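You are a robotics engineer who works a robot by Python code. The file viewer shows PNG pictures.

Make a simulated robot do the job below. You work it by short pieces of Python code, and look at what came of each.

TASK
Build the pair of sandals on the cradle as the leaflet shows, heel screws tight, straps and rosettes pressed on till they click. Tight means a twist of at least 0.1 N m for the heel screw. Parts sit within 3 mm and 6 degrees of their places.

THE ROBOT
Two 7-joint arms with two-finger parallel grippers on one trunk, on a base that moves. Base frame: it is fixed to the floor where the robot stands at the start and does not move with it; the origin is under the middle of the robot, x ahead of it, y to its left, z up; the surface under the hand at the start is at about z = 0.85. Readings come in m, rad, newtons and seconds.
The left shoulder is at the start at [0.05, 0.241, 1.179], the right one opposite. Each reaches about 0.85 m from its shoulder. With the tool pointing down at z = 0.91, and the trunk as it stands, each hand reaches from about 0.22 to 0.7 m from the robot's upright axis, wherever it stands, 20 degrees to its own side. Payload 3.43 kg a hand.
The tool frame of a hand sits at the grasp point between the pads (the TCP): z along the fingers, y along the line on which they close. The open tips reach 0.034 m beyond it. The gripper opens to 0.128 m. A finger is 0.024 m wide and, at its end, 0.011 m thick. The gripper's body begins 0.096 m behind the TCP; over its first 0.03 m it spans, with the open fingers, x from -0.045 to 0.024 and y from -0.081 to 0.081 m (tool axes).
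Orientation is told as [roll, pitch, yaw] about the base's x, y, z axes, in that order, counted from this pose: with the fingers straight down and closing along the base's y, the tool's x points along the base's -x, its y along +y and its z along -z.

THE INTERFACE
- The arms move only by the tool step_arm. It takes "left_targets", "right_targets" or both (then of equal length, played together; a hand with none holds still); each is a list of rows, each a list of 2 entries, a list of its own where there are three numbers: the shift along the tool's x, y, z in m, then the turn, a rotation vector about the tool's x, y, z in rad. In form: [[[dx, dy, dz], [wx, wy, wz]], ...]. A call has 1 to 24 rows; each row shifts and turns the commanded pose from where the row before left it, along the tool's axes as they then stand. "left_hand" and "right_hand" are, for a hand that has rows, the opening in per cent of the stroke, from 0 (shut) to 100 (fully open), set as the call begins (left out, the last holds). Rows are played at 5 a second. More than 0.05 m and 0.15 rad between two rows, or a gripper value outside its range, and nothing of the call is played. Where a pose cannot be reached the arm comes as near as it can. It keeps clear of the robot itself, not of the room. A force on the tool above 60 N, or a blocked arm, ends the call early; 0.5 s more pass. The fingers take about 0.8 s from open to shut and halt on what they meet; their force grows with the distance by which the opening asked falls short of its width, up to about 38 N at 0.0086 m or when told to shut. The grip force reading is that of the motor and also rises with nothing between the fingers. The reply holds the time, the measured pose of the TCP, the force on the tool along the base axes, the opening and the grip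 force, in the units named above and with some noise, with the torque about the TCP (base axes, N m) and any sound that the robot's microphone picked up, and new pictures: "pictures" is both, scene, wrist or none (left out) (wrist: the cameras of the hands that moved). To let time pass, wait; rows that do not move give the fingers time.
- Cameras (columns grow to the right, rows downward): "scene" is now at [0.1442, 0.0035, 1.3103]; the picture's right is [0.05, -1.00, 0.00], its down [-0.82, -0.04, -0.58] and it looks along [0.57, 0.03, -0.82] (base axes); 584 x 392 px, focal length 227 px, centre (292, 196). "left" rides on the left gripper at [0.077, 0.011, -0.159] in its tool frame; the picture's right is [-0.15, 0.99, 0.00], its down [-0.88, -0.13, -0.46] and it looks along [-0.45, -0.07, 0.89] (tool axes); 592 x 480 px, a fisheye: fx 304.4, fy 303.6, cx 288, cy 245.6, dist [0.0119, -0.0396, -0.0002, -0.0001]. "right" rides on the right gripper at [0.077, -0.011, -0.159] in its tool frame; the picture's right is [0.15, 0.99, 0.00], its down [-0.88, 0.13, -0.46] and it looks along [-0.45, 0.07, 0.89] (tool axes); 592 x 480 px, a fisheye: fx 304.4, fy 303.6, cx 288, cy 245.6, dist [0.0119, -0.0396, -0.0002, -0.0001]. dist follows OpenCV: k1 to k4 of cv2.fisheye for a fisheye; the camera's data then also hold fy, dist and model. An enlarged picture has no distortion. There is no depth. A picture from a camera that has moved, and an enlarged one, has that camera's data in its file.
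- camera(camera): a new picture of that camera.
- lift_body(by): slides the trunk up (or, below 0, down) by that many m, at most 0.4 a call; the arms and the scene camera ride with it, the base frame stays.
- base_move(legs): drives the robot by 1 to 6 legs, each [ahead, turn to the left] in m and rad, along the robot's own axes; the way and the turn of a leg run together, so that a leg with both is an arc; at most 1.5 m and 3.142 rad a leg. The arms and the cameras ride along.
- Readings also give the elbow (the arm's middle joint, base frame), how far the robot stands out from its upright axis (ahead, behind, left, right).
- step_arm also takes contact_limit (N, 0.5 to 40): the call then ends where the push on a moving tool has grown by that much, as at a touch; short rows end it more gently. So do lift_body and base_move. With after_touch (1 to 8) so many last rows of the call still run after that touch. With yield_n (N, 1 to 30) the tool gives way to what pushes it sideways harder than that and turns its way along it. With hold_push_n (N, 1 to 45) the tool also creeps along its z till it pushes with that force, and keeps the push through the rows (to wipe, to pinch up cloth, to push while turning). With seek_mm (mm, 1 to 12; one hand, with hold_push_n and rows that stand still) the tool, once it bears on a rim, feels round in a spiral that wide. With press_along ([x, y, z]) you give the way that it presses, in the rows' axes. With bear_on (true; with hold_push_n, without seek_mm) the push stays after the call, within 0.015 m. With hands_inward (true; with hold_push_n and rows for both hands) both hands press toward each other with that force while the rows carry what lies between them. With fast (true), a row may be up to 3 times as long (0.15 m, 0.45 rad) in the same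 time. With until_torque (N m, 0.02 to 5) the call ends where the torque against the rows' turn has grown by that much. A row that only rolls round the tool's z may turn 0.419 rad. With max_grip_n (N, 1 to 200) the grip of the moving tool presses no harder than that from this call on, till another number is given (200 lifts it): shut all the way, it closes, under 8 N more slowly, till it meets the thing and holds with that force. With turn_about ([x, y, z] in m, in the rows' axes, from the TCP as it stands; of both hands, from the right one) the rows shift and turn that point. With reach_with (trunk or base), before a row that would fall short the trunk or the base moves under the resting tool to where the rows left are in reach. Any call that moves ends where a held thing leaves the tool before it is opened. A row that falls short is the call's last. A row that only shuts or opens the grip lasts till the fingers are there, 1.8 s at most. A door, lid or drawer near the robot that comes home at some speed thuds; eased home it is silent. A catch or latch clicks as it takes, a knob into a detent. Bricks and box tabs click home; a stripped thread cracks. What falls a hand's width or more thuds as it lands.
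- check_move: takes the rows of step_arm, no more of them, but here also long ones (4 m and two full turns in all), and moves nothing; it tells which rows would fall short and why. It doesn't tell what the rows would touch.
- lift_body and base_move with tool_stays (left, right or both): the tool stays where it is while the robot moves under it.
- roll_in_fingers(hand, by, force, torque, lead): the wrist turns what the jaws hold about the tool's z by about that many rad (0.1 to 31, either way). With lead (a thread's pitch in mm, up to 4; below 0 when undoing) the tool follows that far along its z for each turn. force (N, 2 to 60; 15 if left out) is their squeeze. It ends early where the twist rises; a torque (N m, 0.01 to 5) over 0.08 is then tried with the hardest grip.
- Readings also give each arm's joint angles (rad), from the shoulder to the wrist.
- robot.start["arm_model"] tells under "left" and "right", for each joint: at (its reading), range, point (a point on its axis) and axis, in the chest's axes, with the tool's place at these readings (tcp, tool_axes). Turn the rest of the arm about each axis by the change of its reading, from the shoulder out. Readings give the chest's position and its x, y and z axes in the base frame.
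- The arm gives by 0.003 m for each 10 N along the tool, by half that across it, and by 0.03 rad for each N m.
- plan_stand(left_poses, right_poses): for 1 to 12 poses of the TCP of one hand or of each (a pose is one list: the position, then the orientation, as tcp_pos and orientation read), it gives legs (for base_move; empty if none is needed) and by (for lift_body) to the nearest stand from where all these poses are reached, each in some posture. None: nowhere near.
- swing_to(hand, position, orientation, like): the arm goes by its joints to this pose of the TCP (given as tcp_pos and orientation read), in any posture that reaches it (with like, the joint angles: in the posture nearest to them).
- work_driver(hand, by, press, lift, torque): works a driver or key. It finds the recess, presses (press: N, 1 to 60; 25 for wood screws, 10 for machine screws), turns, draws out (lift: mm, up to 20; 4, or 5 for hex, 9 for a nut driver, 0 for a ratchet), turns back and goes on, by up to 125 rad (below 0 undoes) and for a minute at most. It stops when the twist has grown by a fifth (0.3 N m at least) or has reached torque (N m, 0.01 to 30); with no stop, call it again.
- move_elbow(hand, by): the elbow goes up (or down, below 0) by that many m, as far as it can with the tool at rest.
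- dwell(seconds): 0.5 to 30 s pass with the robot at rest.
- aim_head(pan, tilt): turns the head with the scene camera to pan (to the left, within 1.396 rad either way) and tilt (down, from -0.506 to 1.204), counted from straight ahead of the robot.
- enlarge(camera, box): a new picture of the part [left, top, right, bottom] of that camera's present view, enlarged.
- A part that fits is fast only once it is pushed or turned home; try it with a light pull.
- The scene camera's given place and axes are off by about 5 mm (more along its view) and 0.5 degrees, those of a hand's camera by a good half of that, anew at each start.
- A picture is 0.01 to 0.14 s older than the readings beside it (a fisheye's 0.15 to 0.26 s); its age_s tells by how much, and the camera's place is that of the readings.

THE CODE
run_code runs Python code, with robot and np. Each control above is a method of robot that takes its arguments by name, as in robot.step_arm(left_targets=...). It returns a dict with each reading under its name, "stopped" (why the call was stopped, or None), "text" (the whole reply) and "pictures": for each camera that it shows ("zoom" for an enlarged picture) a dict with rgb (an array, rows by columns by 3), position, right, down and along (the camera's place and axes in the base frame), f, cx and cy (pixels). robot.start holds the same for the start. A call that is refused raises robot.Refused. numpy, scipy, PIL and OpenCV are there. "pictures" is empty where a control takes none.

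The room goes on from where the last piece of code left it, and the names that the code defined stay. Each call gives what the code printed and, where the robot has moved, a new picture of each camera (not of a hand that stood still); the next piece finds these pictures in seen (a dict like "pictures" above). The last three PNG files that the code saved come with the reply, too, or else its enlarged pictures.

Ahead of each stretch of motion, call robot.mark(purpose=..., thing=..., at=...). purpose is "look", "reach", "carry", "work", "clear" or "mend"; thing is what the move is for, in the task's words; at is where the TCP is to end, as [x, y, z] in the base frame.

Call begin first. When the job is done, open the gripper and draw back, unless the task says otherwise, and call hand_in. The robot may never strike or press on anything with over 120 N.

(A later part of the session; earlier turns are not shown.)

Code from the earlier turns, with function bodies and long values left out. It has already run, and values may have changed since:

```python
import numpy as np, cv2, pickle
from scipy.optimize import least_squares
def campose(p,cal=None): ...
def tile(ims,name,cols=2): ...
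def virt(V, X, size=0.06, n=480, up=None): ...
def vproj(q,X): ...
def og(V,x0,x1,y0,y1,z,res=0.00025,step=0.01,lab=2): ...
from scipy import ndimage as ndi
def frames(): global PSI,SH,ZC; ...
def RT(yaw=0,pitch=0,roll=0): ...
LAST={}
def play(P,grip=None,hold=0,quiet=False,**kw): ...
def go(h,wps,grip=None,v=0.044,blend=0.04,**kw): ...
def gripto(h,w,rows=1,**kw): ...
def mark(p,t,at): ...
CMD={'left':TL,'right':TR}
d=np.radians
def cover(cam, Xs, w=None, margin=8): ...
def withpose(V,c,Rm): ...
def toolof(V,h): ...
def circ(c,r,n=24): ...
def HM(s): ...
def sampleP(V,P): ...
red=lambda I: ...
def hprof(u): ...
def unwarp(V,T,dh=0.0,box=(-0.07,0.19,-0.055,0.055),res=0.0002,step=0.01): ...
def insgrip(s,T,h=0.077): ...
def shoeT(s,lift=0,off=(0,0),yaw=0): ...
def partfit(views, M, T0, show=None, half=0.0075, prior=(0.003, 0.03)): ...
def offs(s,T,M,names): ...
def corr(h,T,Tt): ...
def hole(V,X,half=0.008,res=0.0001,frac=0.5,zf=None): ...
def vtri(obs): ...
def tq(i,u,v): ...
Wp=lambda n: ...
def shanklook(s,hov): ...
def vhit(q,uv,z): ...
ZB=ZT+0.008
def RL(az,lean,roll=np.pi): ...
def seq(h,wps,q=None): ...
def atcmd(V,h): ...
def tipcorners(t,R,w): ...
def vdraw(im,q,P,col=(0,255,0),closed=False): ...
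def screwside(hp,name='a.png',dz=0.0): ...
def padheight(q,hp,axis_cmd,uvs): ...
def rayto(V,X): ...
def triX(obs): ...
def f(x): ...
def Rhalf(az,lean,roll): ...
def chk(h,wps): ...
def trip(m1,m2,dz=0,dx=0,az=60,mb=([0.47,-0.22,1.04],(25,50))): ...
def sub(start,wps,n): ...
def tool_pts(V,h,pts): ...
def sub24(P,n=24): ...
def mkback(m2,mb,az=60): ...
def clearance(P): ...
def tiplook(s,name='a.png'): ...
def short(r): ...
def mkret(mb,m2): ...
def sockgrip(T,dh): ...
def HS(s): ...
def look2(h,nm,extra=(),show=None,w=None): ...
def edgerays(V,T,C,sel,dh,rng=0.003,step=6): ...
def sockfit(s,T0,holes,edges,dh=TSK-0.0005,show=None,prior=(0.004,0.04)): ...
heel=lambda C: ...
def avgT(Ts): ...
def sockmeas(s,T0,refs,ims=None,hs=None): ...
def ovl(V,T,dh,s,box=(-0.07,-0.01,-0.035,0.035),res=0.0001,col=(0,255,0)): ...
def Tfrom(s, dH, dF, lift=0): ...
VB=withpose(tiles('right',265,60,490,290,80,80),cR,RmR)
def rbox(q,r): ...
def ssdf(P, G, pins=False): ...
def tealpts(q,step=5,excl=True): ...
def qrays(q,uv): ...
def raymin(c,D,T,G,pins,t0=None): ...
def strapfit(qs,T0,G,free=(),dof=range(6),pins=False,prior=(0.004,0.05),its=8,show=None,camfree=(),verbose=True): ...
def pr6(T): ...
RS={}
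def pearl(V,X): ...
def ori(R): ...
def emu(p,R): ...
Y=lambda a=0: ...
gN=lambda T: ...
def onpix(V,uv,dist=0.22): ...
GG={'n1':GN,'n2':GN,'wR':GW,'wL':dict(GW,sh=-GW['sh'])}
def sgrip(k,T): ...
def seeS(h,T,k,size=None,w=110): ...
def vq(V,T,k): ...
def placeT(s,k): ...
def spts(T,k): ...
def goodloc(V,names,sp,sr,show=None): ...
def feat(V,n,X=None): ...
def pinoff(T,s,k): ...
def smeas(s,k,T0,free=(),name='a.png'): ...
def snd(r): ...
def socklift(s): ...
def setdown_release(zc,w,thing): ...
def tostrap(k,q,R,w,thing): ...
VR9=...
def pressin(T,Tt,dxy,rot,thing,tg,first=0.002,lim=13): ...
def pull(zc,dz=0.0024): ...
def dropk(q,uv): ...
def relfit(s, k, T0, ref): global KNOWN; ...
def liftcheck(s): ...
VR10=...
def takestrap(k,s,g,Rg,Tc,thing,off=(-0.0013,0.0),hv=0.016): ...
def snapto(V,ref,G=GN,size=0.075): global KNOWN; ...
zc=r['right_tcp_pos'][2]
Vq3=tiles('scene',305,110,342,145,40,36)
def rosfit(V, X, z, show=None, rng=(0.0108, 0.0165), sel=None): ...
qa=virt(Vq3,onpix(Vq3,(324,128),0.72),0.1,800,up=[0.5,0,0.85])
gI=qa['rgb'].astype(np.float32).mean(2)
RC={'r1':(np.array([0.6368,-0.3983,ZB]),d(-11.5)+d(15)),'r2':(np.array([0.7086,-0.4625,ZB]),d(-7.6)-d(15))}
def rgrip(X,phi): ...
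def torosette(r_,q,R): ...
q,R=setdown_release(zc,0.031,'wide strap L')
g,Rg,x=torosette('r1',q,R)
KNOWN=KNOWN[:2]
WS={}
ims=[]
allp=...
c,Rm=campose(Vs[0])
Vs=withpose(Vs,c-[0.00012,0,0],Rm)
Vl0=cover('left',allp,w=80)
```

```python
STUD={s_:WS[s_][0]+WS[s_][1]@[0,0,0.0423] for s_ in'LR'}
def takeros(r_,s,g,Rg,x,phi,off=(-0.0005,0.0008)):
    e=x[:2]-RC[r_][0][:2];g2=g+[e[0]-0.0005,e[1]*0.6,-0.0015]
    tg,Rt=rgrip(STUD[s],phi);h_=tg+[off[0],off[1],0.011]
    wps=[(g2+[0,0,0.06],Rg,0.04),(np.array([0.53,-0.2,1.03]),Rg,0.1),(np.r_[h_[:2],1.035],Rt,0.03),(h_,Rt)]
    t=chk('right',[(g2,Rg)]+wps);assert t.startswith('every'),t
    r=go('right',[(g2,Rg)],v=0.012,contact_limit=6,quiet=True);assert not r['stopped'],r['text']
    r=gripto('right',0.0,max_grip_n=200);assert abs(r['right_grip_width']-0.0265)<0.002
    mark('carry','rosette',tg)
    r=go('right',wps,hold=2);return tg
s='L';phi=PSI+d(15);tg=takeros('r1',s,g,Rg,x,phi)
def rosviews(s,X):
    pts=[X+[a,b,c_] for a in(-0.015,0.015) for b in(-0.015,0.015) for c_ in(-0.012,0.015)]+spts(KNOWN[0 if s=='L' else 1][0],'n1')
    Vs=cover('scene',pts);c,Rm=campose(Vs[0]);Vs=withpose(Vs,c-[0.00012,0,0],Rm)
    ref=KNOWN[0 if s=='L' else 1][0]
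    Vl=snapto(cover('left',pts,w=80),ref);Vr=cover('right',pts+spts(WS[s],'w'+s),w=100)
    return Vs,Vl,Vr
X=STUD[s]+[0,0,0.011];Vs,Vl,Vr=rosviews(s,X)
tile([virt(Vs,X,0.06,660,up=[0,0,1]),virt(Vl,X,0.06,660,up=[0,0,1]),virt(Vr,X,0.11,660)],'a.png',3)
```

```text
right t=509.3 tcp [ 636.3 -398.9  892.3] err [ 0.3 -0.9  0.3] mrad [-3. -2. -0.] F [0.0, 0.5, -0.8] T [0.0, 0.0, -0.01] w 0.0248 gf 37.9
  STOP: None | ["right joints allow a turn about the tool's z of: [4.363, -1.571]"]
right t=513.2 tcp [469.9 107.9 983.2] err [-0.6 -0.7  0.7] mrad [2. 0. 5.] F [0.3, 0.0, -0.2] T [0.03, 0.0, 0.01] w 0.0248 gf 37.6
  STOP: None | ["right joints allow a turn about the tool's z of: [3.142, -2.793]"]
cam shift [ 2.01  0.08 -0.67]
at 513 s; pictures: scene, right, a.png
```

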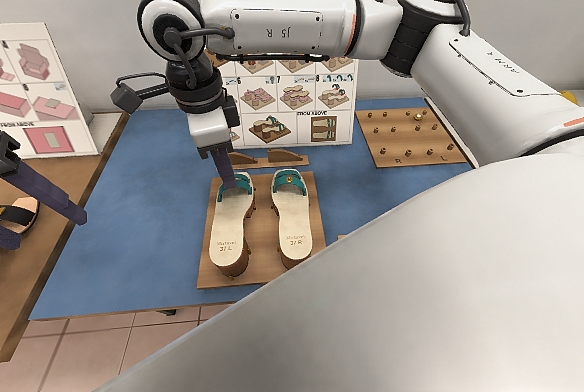

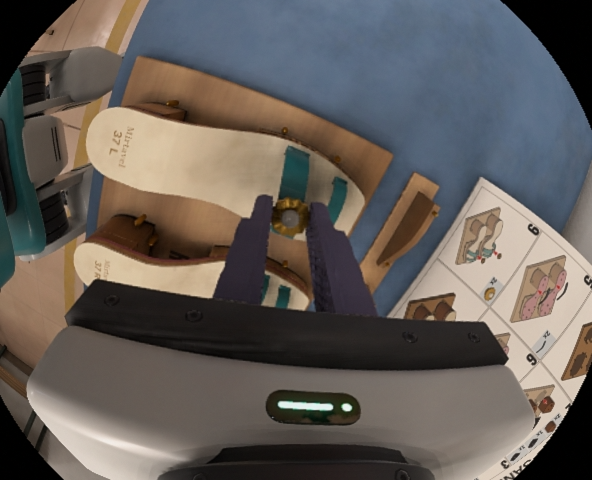

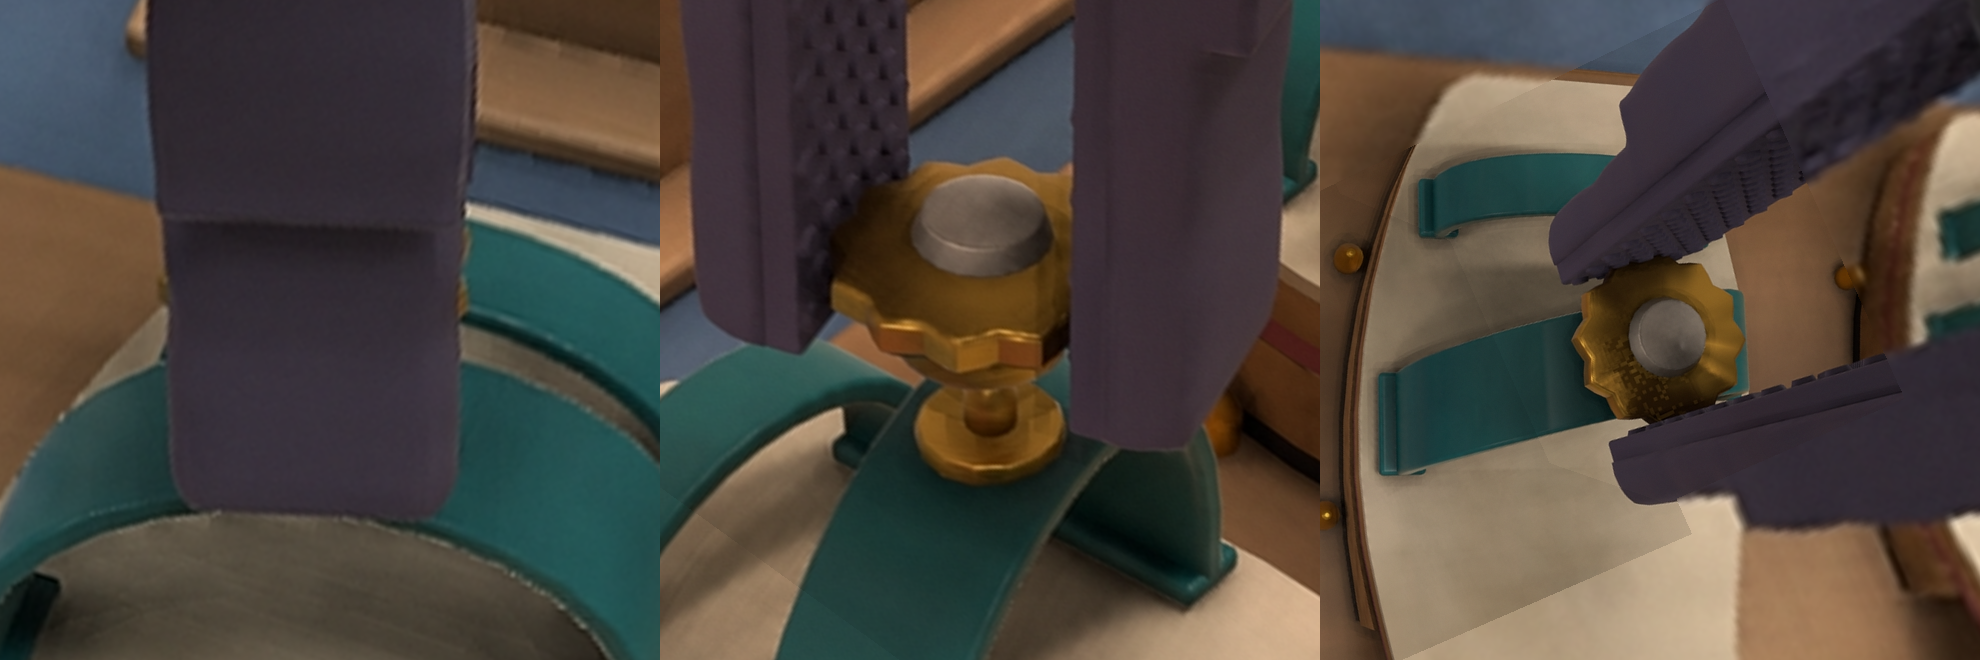

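```python
def pearlc(V,X):
    # centre of the pearl's outline (grey among gold)
    q=virt(V,X,0.024,400,up=[1,0,0.3]);I=cv2.GaussianBlur(q['rgb'].astype(np.float32),(0,0),1.5);m=((I[...,2]>0.62*I[...,0])&(I[...,0]>=I[...,1])&(I[...,1]>0.97*I[...,2])).astype(np.uint8)
    m=cv2.morphologyEx(m,cv2.MORPH_OPEN,np.ones((11,11)));k_,lab,st,ce=cv2.connectedComponentsWithStats(m);i=lab[200,200];assert i>0
    hull=cv2.convexHull(np.argwhere(lab==i)[:,::-1].astype(np.int32));im=q['rgb'].copy();cv2.polylines(im,[hull],True,(0,255,0),1)
    return q,hull[:,0].astype(float),im
def pearlmodel(B): return np.r_[circ(B+[0,0,0.0108],0.0064,48),circ(B+[0,0,0.0135],0.0056,48)]
def pearlfit(Vv,B0,fixz=None):
    ob=[pearlc(V_,B0+[0,0,0.012]) for V_ in Vv];an=np.radians(np.arange(0,360,15.));Dn=np.c_[np.cos(an),np.sin(an)]
    def f(x): return np.r_[np.concatenate([((vproj(q,pearlmodel(B0+x[:3]))@Dn.T).max(0)+x[3]/0.00006-(h@Dn.T).max(0))*0.06/0.1 for q,h,_ in ob]),x[2]/(fixz or 0.01)]
    s_=least_squares(f,np.zeros(4),x_scale=1e-3,loss='cauchy');print('rms',round(float(np.sqrt((s_.fun**2).mean()))*0.1,2),'off',round(s_.x[3]*1000,2))
    return B0+s_.x[:3],[o[2] for o in ob]
Vr2=snapto(atcmd(Vr,'right'),WS[s],GG['w'+s],0.1)
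B,ims=pearlfit([Vl,Vr2],X);print('base - stud',np.round((B-STUD[s])*1000,2))
for V_ in(Vs,Vl,Vr2):
    q_=virt(V_,X+[0,0,0.004],0.045,600,up=[0,0,1]);im=q_['rgb'].copy()
    for hh,rr in((0,0.008),(0.0085,0.014),(0.0135,0.0056)): vdraw(im,q_,circ(B+[0,0,hh],rr,48),(0,255,0),True)
    vdraw(im,q_,circ(STUD[s],0.007,48),(0,255,255),True);ims.append(im)
tile(ims[2:]+ims[:2],'a.png',3)
```

```text
cam shift [ 0.67 -0.39 -0.66]
rms 0.13 off -0.3
base - stud [-0.26  1.7  12.27]
at 513 s; pictures: a.png
```

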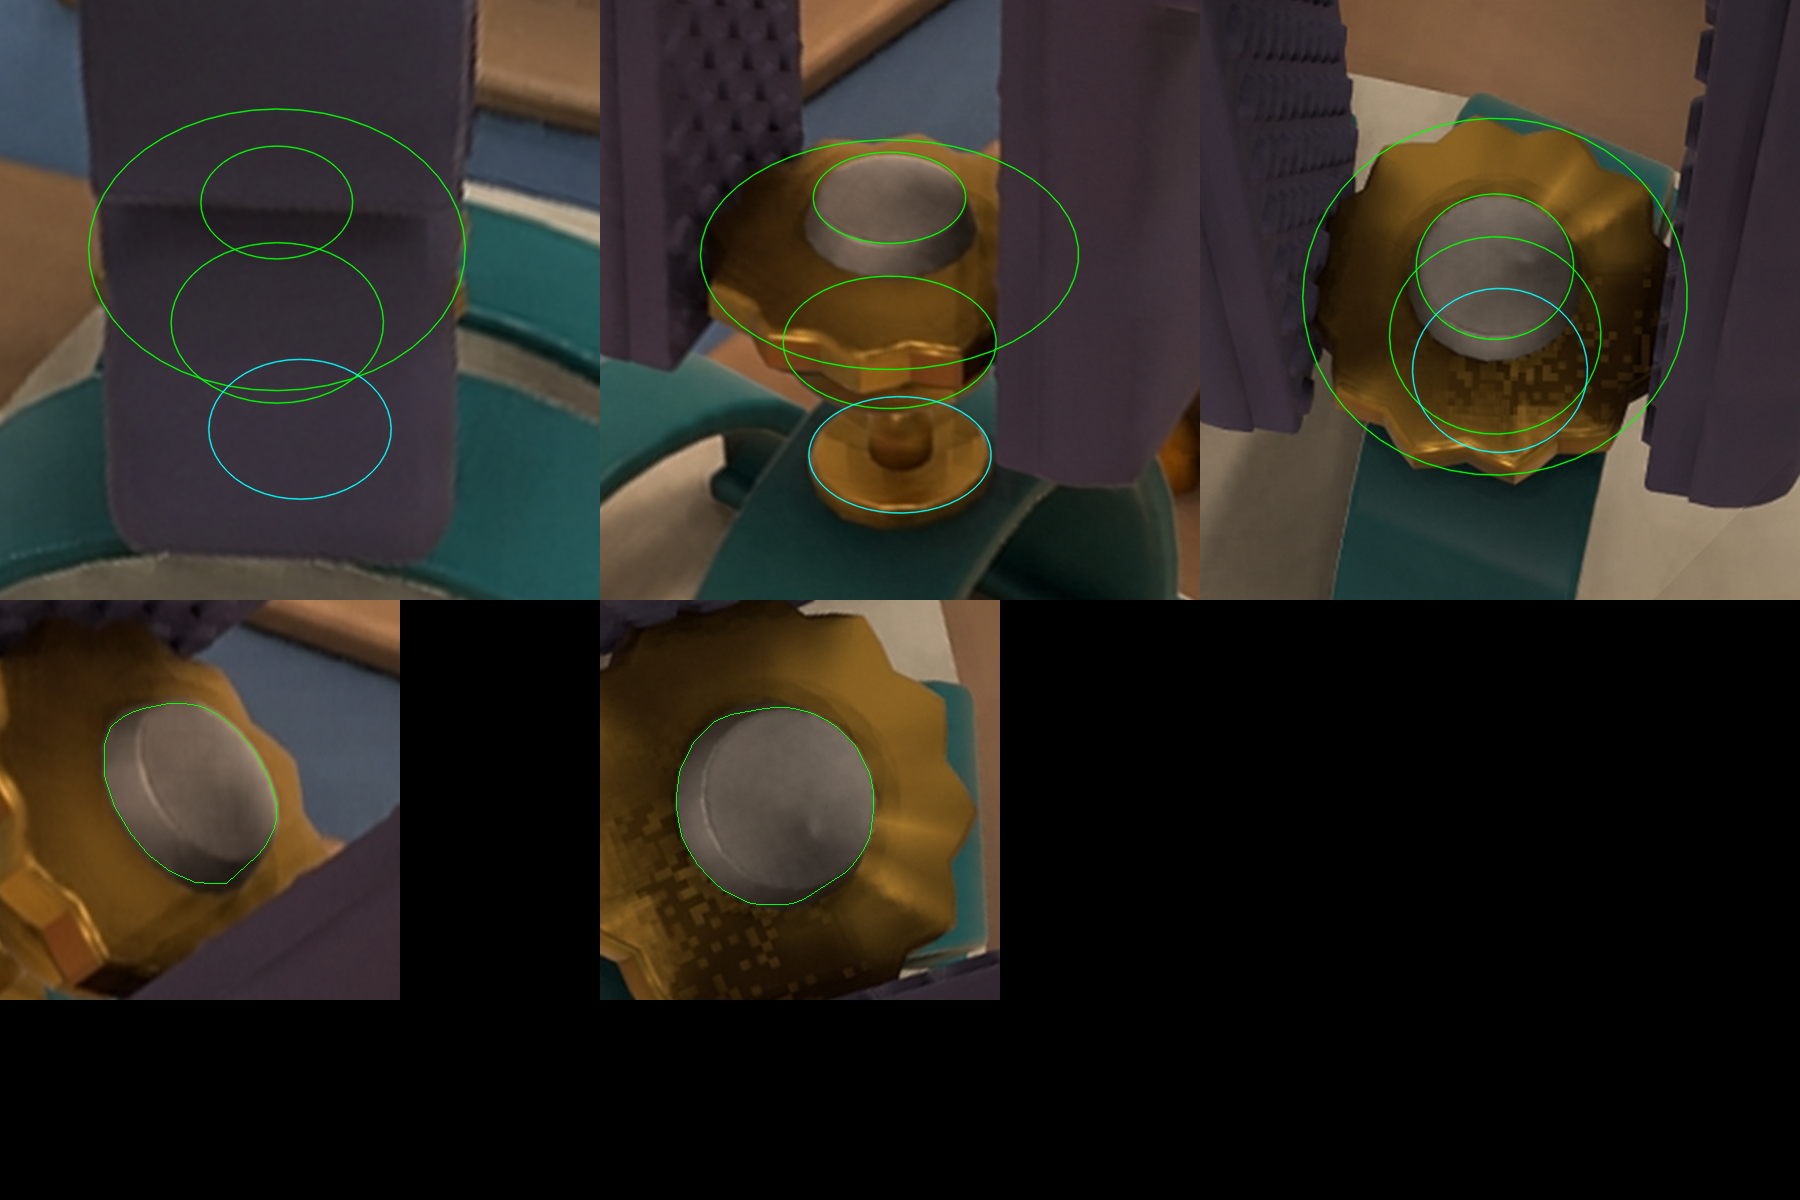

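```python
p,R=CMD['right'];r=go('right',[(p+[0.0,-0.0011,-0.0042],R)],v=0.006,contact_limit=4,hold=2)
def rosmeas(s,X,useleft=True):
    Vs,Vl,Vr=rosviews(s,X);Vr2=snapto(atcmd(Vr,'right'),WS[s],GG['w'+s],0.1)
    B,ims=pearlfit([Vl,Vr2],X) if useleft else pearlfit([Vr2],X,0.00002);print('base - stud',np.round((B-STUD[s])*1000,2));ims=[]
    for V_ in(Vs,Vl,Vr2):
        q_=virt(V_,X+[0,0,0.004],0.045,600,up=[0,0,1]);im=q_['rgb'].copy()
        for hh,rr in((0,0.008),(0.0085,0.014),(0.0135,0.0056)): vdraw(im,q_,circ(B+[0,0,hh],rr,48),(0,255,0),True)
        vdraw(im,q_,circ(STUD[s],0.007,48),(0,255,255),True);ims.append(im)
    tile(ims,'a.png',3);t,R=toolof(Vr2,'right');print('base in tool',np.round(R.T@(B-t)*1000,2));return B
B=rosmeas(s,STUD[s]+[0,0,0.0075])
```

```text
right t=514.2 tcp [470.8 107.7 978.6] err [0.3 0.2 0.3] mrad [1. 0. 5.] F [-0.4, -1.0, 0.0] T [0.0, -0.04, -0.01] w 0.0248 gf 38.0
  STOP: None | ["right joints allow a turn about the tool's z of: [3.142, -2.793]"]
cam shift [1.63 0.57 0.04]
cam shift [ 1.38 -1.14 -1.17]
rms 0.14 off -0.28
base - stud [ 0.56 -0.3   7.02]
base in tool [ 1.17 -0.09 34.6 ]
at 514 s; pictures: scene, right, a.png
```

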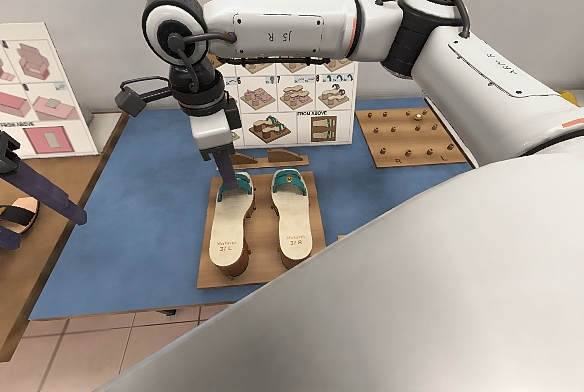

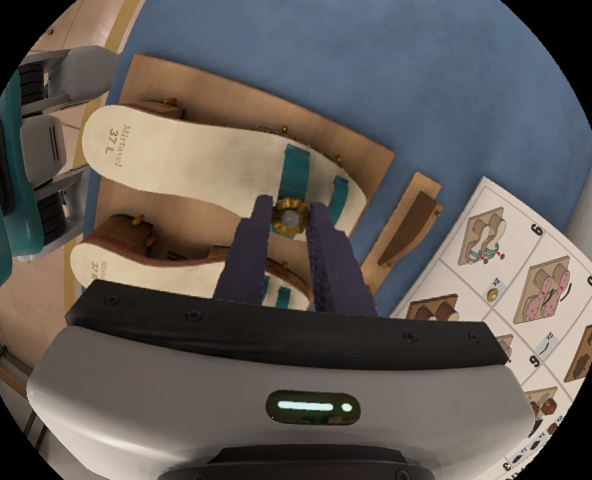

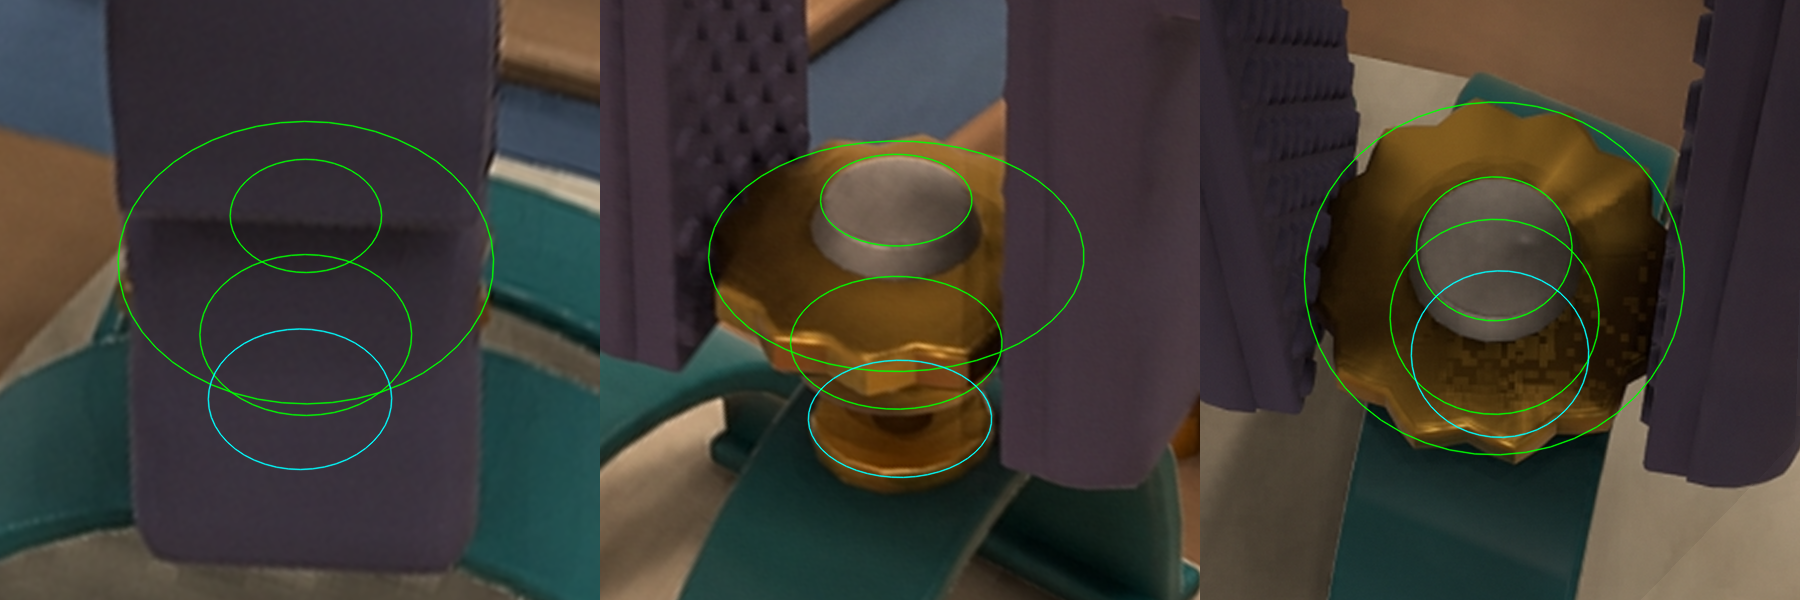

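```python
r,h_=pressin((B,None),(STUD[s],None),(-0.0003,0.0004),(0,0,0),'rosette',tg,first=0.001,lim=13)
zc=r['right_tcp_pos'][2]
if snd(r) and h_<0.0015: r=pull(zc)
else: r=play({'right':[CMD['right']]},hold=1)
B=rosmeas(s,STUD[s]+[0,0,max(h_,0.001)])
```

```text
right t=516.3 tcp [470.5 106.6 973.8] err [ 0.3 -1.3 10.5] mrad [ 2. -2.  5.] F [0.1, 0.2, 0.5] T [0.04, 0.0, -0.03] w 0.0248 gf 37.3
  STOP: stopped in row 7 (right hand): the force on the tool changed by as much as was asked; the commanded pose now lies on the row's line, as far along as the tool got | ["right joints allow a turn about the tool's z of: [3.142, -2.793]", 'heard: snap', "stopped in row 7 (right hand): the force on the tool changed by as much as was asked; the commanded pose now lies on the row's line, as far along as the tool got"]
height est 2.22 ['heard: snap'] [0.1, 0.2, 0.5]
right t=516.8 tcp [470.5 106.6 973.9] err [ 0.3 -1.3  0.1] mrad [2. 0. 5.] F [0.9, -0.2, -0.1] T [0.01, -0.02, -0.03] w 0.0248 gf 38.3
  STOP: None | ["right joints allow a turn about the tool's z of: [3.142, -2.793]"]
cam shift [1.63 0.52 0.07]
cam shift [ 0.99 -0.99 -1.73]
rms 0.17 off -0.25
base - stud [ 0.05 -0.19  0.94]
base in tool [ 0.72  0.01 35.66]
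at 517 s; pictures: scene, right, a.png
```

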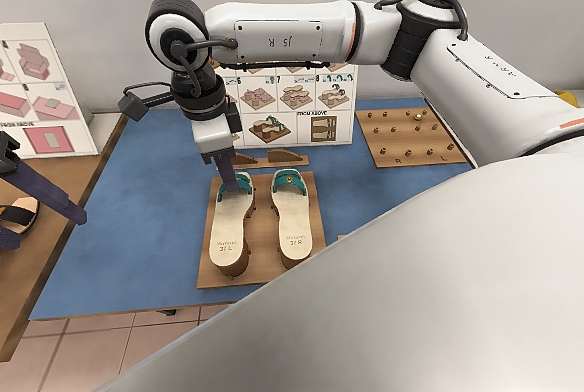

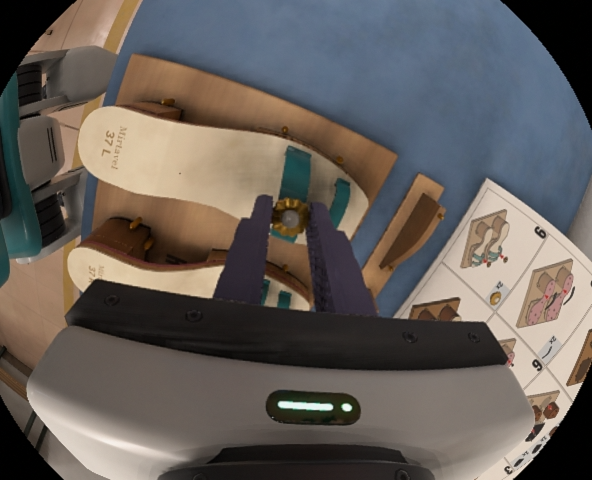

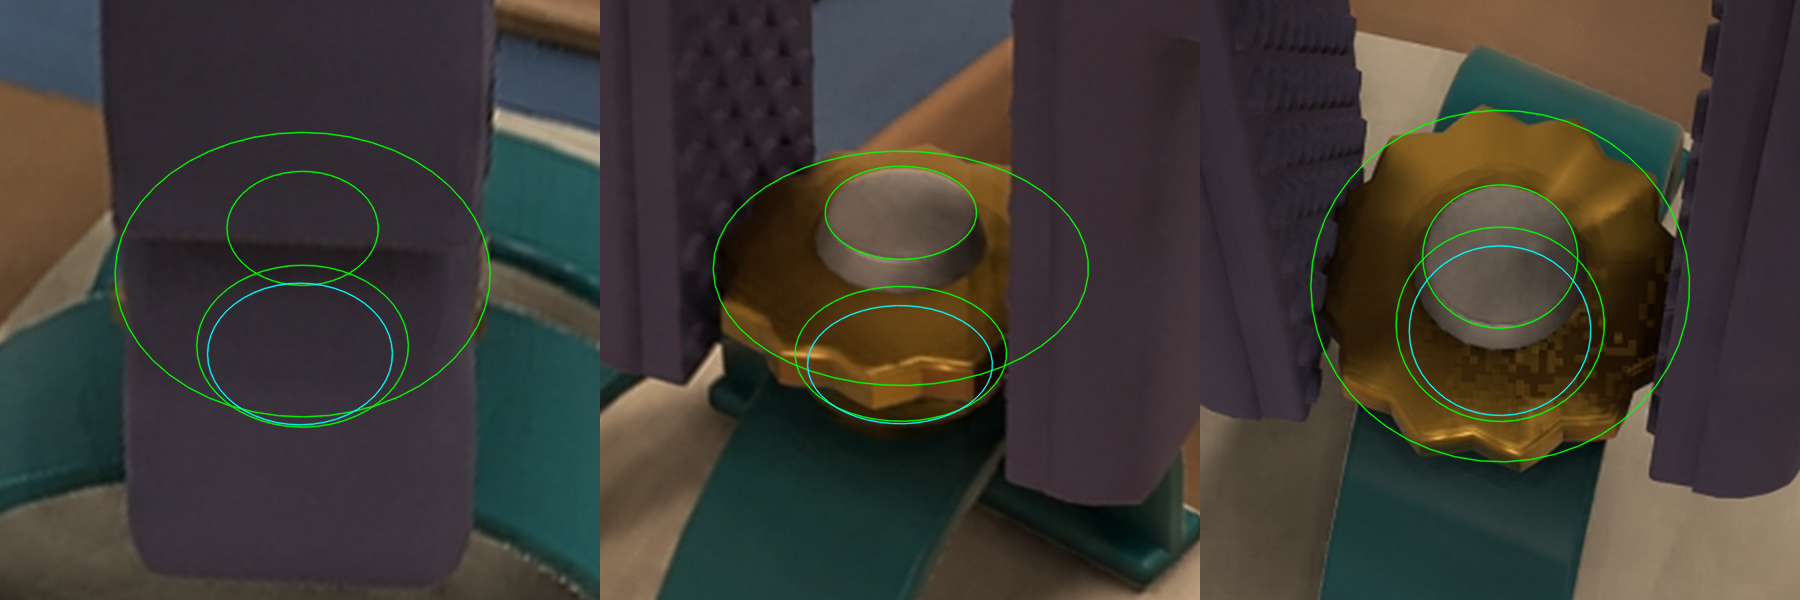

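```python
r=pull(zc,0.0026)
X=STUD[s]+[0,0,0.002];Vl=cover('left',[X,X+[0,0,0.015]]+spts(WS[s],'w'+s),w=80)
tile([virt(Vl,X+[0,0,-0.015],0.1,800,up=[0,0,1])],'a.png')
```

```text
right t=517.8 tcp [469.2 105.9 973.3] err [-1.  -2.  -3.1] mrad [ 1. -2.  5.] F [-1.6, 0.3, -2.3] T [0.04, -0.05, -0.07] w 0.0248 gf 37.5
  STOP: None | ["right joints allow a turn about the tool's z of: [3.142, -2.793]"]
[] [-0.87, 0.07, -3.12]
at 518 s; pictures: scene, a.png
```

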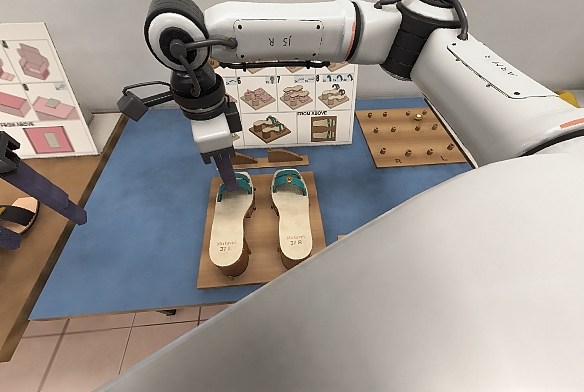

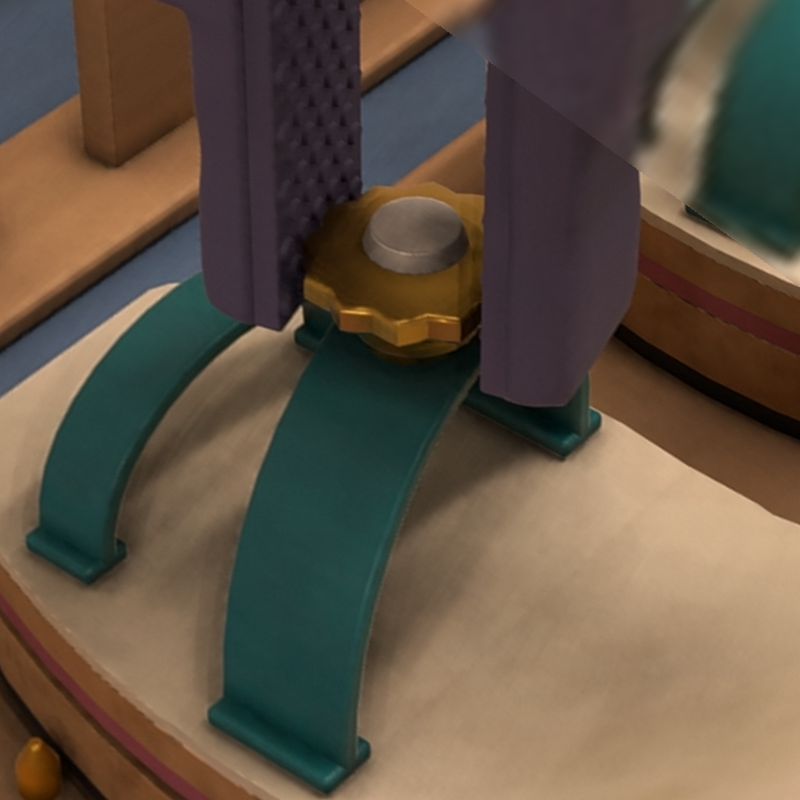

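```python
q,R=setdown_release(zc+0.0005,0.039,'rosette')
g,Rg,x=torosette('r2',q,R);print(LAST['right_joint angles'])
```

```text
right t=523.5 tcp [ 710.1 -462.5  911.8] err [ 1.5  0.  -1.7] mrad [-3. -1.  1.] F [-0.9, -1.2, 0.2] T [-0.01, 0.02, 0.0] w 0.0399 gf 0.0
  STOP: None | ["right joints allow a turn about the tool's z of: [4.363, -1.571]"]
in cmd frame [-0.66 -0.  ] -7.6 14.64
[1.428, 1.079, -1.389, 0.463, -1.653, 1.534, -1.398]
at 523 s; pictures: scene, right, a.png
```

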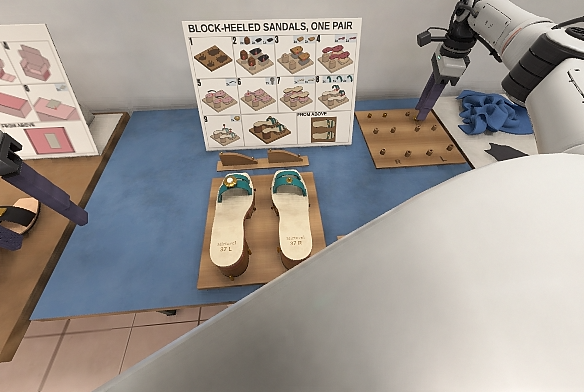

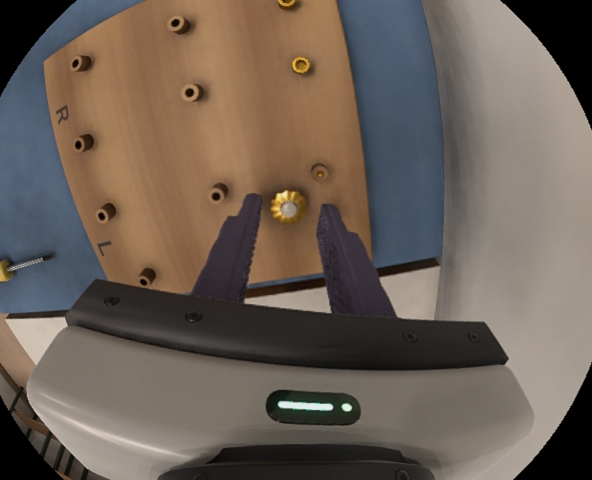

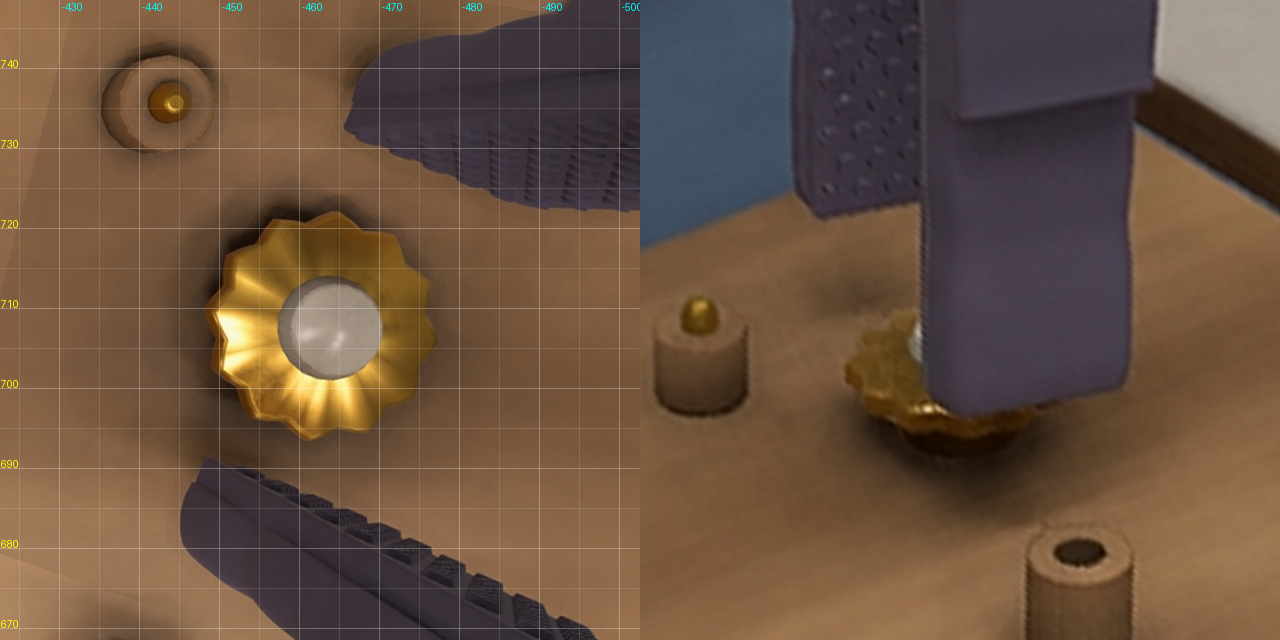

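```python
X=STUD['L'];Vs,Vl,_=rosviews('L',X);BL,ims=pearlfit([Vl,Vs],X+[0,0,0.001]);print('seated L: base - stud',np.round((BL-X)*1000,2))
tile([virt(Vs,X,0.09,640,up=[0,0,1]),virt(Vl,X,0.09,640,up=[0,0,1])]+ims,'b.png')
s='R';phi=PSI-d(15);x2=x.copy();x2[0]+=0.0005
tg=takeros('r2',s,g+[0,0,0.0022],Rg,x2,phi,off=(0.0,0.0006))
B=rosmeas(s,STUD[s]+[0,0,0.011],useleft=False)
```

```text
cam shift [ 1.79  0.06 -0.03]
rms 0.06 off -0.15
seated L: base - stud [-0.2   0.02  1.25]
right t=525.5 tcp [ 708.5 -463.1  892.3] err [ 0.6 -0.6 -1.9] mrad [-3.  0. -1.] F [1.6, -0.9, 0.2] T [0.02, 0.0, 0.04] w 0.0248 gf 38.0
  STOP: None | ["right joints allow a turn about the tool's z of: [4.363, -1.571]"]
right t=529.1 tcp [462.9 -15.6 980.4] err [-1.2 -1.  -1.7] mrad [-1. -1.  4.] F [0.3, -0.6, -0.1] T [-0.01, 0.0, 0.03] w 0.0248 gf 37.7
  STOP: None | ["right joints allow a turn about the tool's z of: [2.618, -3.316]"]
cam shift [ 2.17 -0.03 -0.45]
cam shift [ 0.31 -0.64 -0.1 ]
rms 0.14 off -0.25
base - stud [ 0.37 -0.03 11.  ]
base in tool [ 0.03  0.06 35.9 ]
at 529 s; pictures: scene, right, b.png, a.png
```

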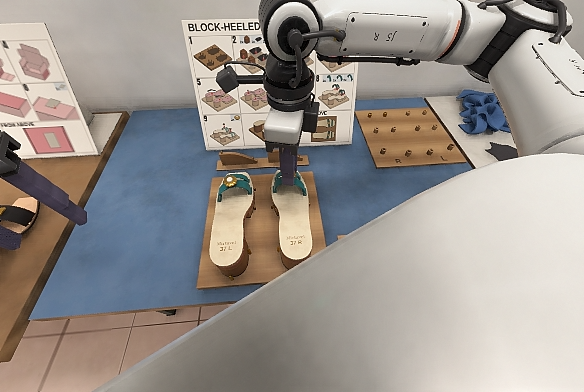

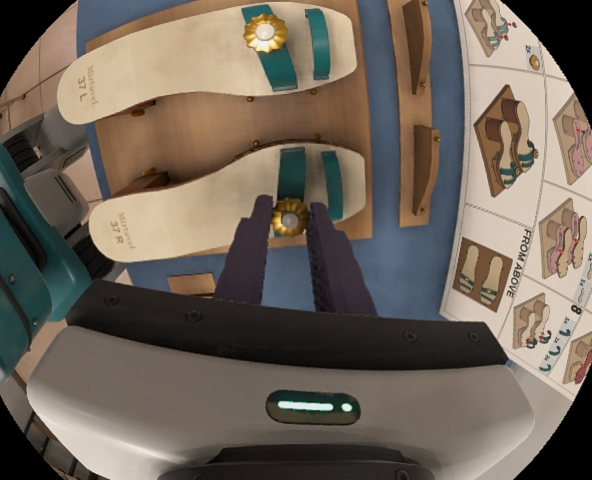

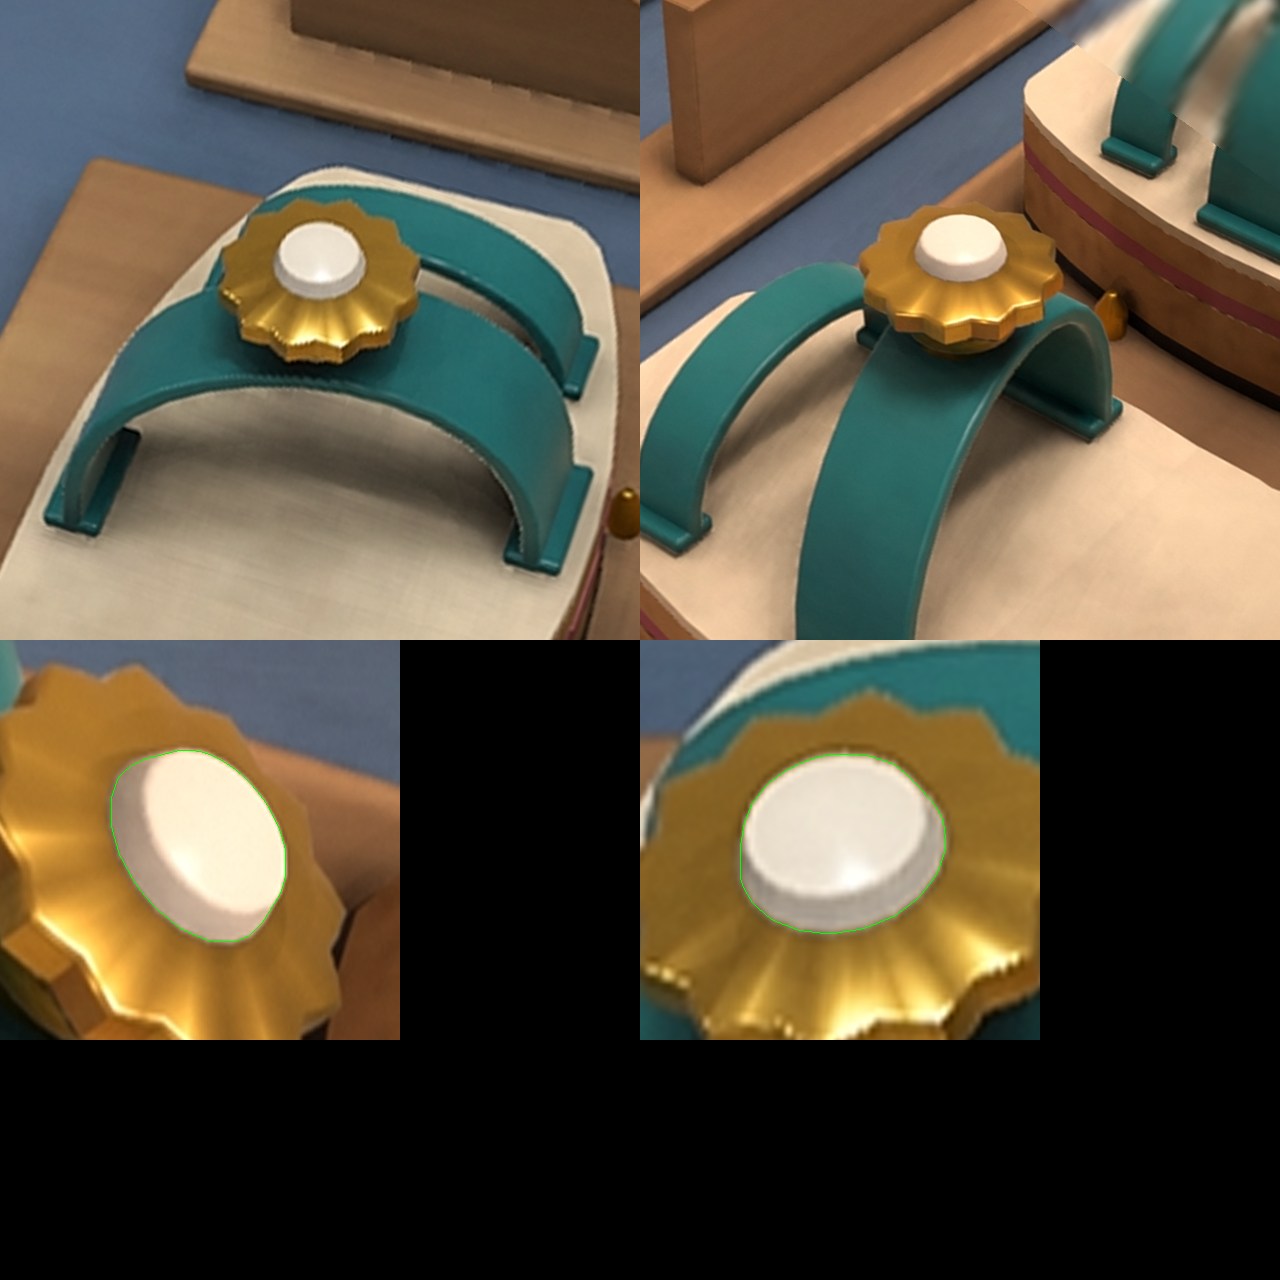

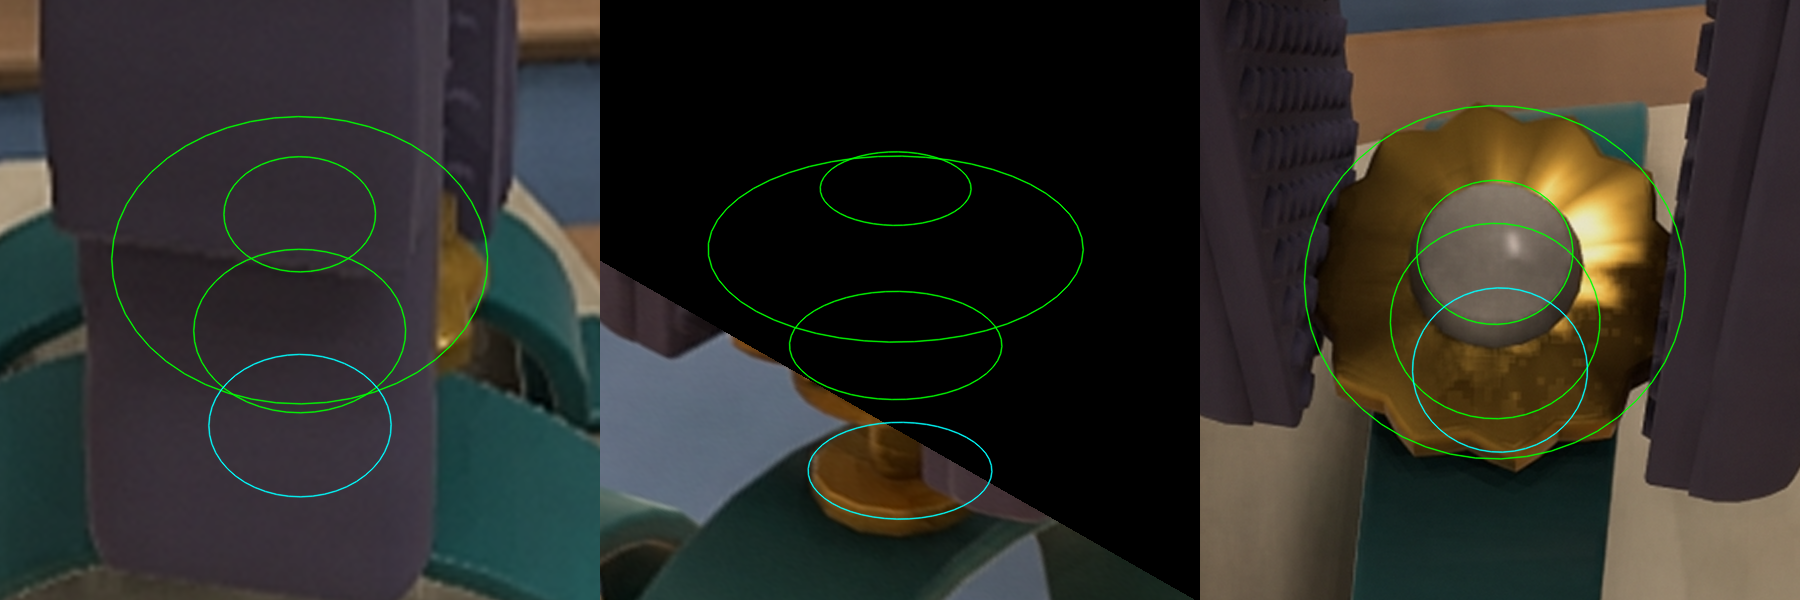

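```python
z0=LAST['right_tcp_pos'][2];p,R=CMD['right'];r=go('right',[(p+[-0.0005,0.0001,-0.0035],R)],v=0.006,contact_limit=4,hold=2)
B=rosmeas(s,STUD[s]+[0,0,0.011+r['right_tcp_pos'][2]-z0],useleft=False);e=(B-STUD[s])[:2]
if np.abs(e).max()<0.001:
    r,h_=pressin((B,None),(STUD[s],None),(-0.6*e[0],-0.6*e[1]+0.0002),(0,0,0),'rosette',tg,first=0.001,lim=13)
    zc=r['right_tcp_pos'][2]
    if snd(r) and h_<0.003: r=pull(zc,0.0026)
```

```text
right t=530.1 tcp [463.8 -15.3 977.9] err [ 0.2 -0.8 -0.7] mrad [-1. -1.  4.] F [-0.1, 0.6, 0.2] T [-0.01, -0.01, 0.0] w 0.0248 gf 38.0
  STOP: None | ["right joints allow a turn about the tool's z of: [2.618, -3.316]"]
cam shift [ 2.08 -0.02 -0.23]
cam shift [ 1.14 -1.17 -2.57]
rms 0.14 off -0.37
base - stud [0.93 0.94 8.5 ]
base in tool [ 1.43 -0.18 32.43]
right t=532.1 tcp [462.8 -14.7 972.1] err [-0.3  0.2 10. ] mrad [-2. -3.  4.] F [-2.6, 0.1, 0.5] T [0.0, 0.01, -0.01] w 0.0248 gf 38.2
  STOP: stopped in row 8 (right hand): the force on the tool changed by as much as was asked; the commanded pose now lies on the row's line, as far along as the tool got | ["right joints allow a turn about the tool's z of: [2.618, -3.316]", 'heard: snap', "stopped in row 8 (right hand): the force on the tool changed by as much as was asked; the commanded pose now lies on the row's line, as far along as the tool got"]
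height est 2.7 ['heard: snap'] [-2.6, 0.1, 0.5]
right t=533.1 tcp [462.1 -16.3 973.6] err [-1.  -1.4 -1.1] mrad [-3. -2.  3.] F [-0.8, -0.1, -3.1] T [-0.05, -0.12, 0.02] w 0.0248 gf 37.5
  STOP: None | ["right joints allow a turn about the tool's z of: [2.618, -3.316]"]
[] [-2.01, 0.2, -2.97]
at 533 s; pictures: scene, right, a.png
```

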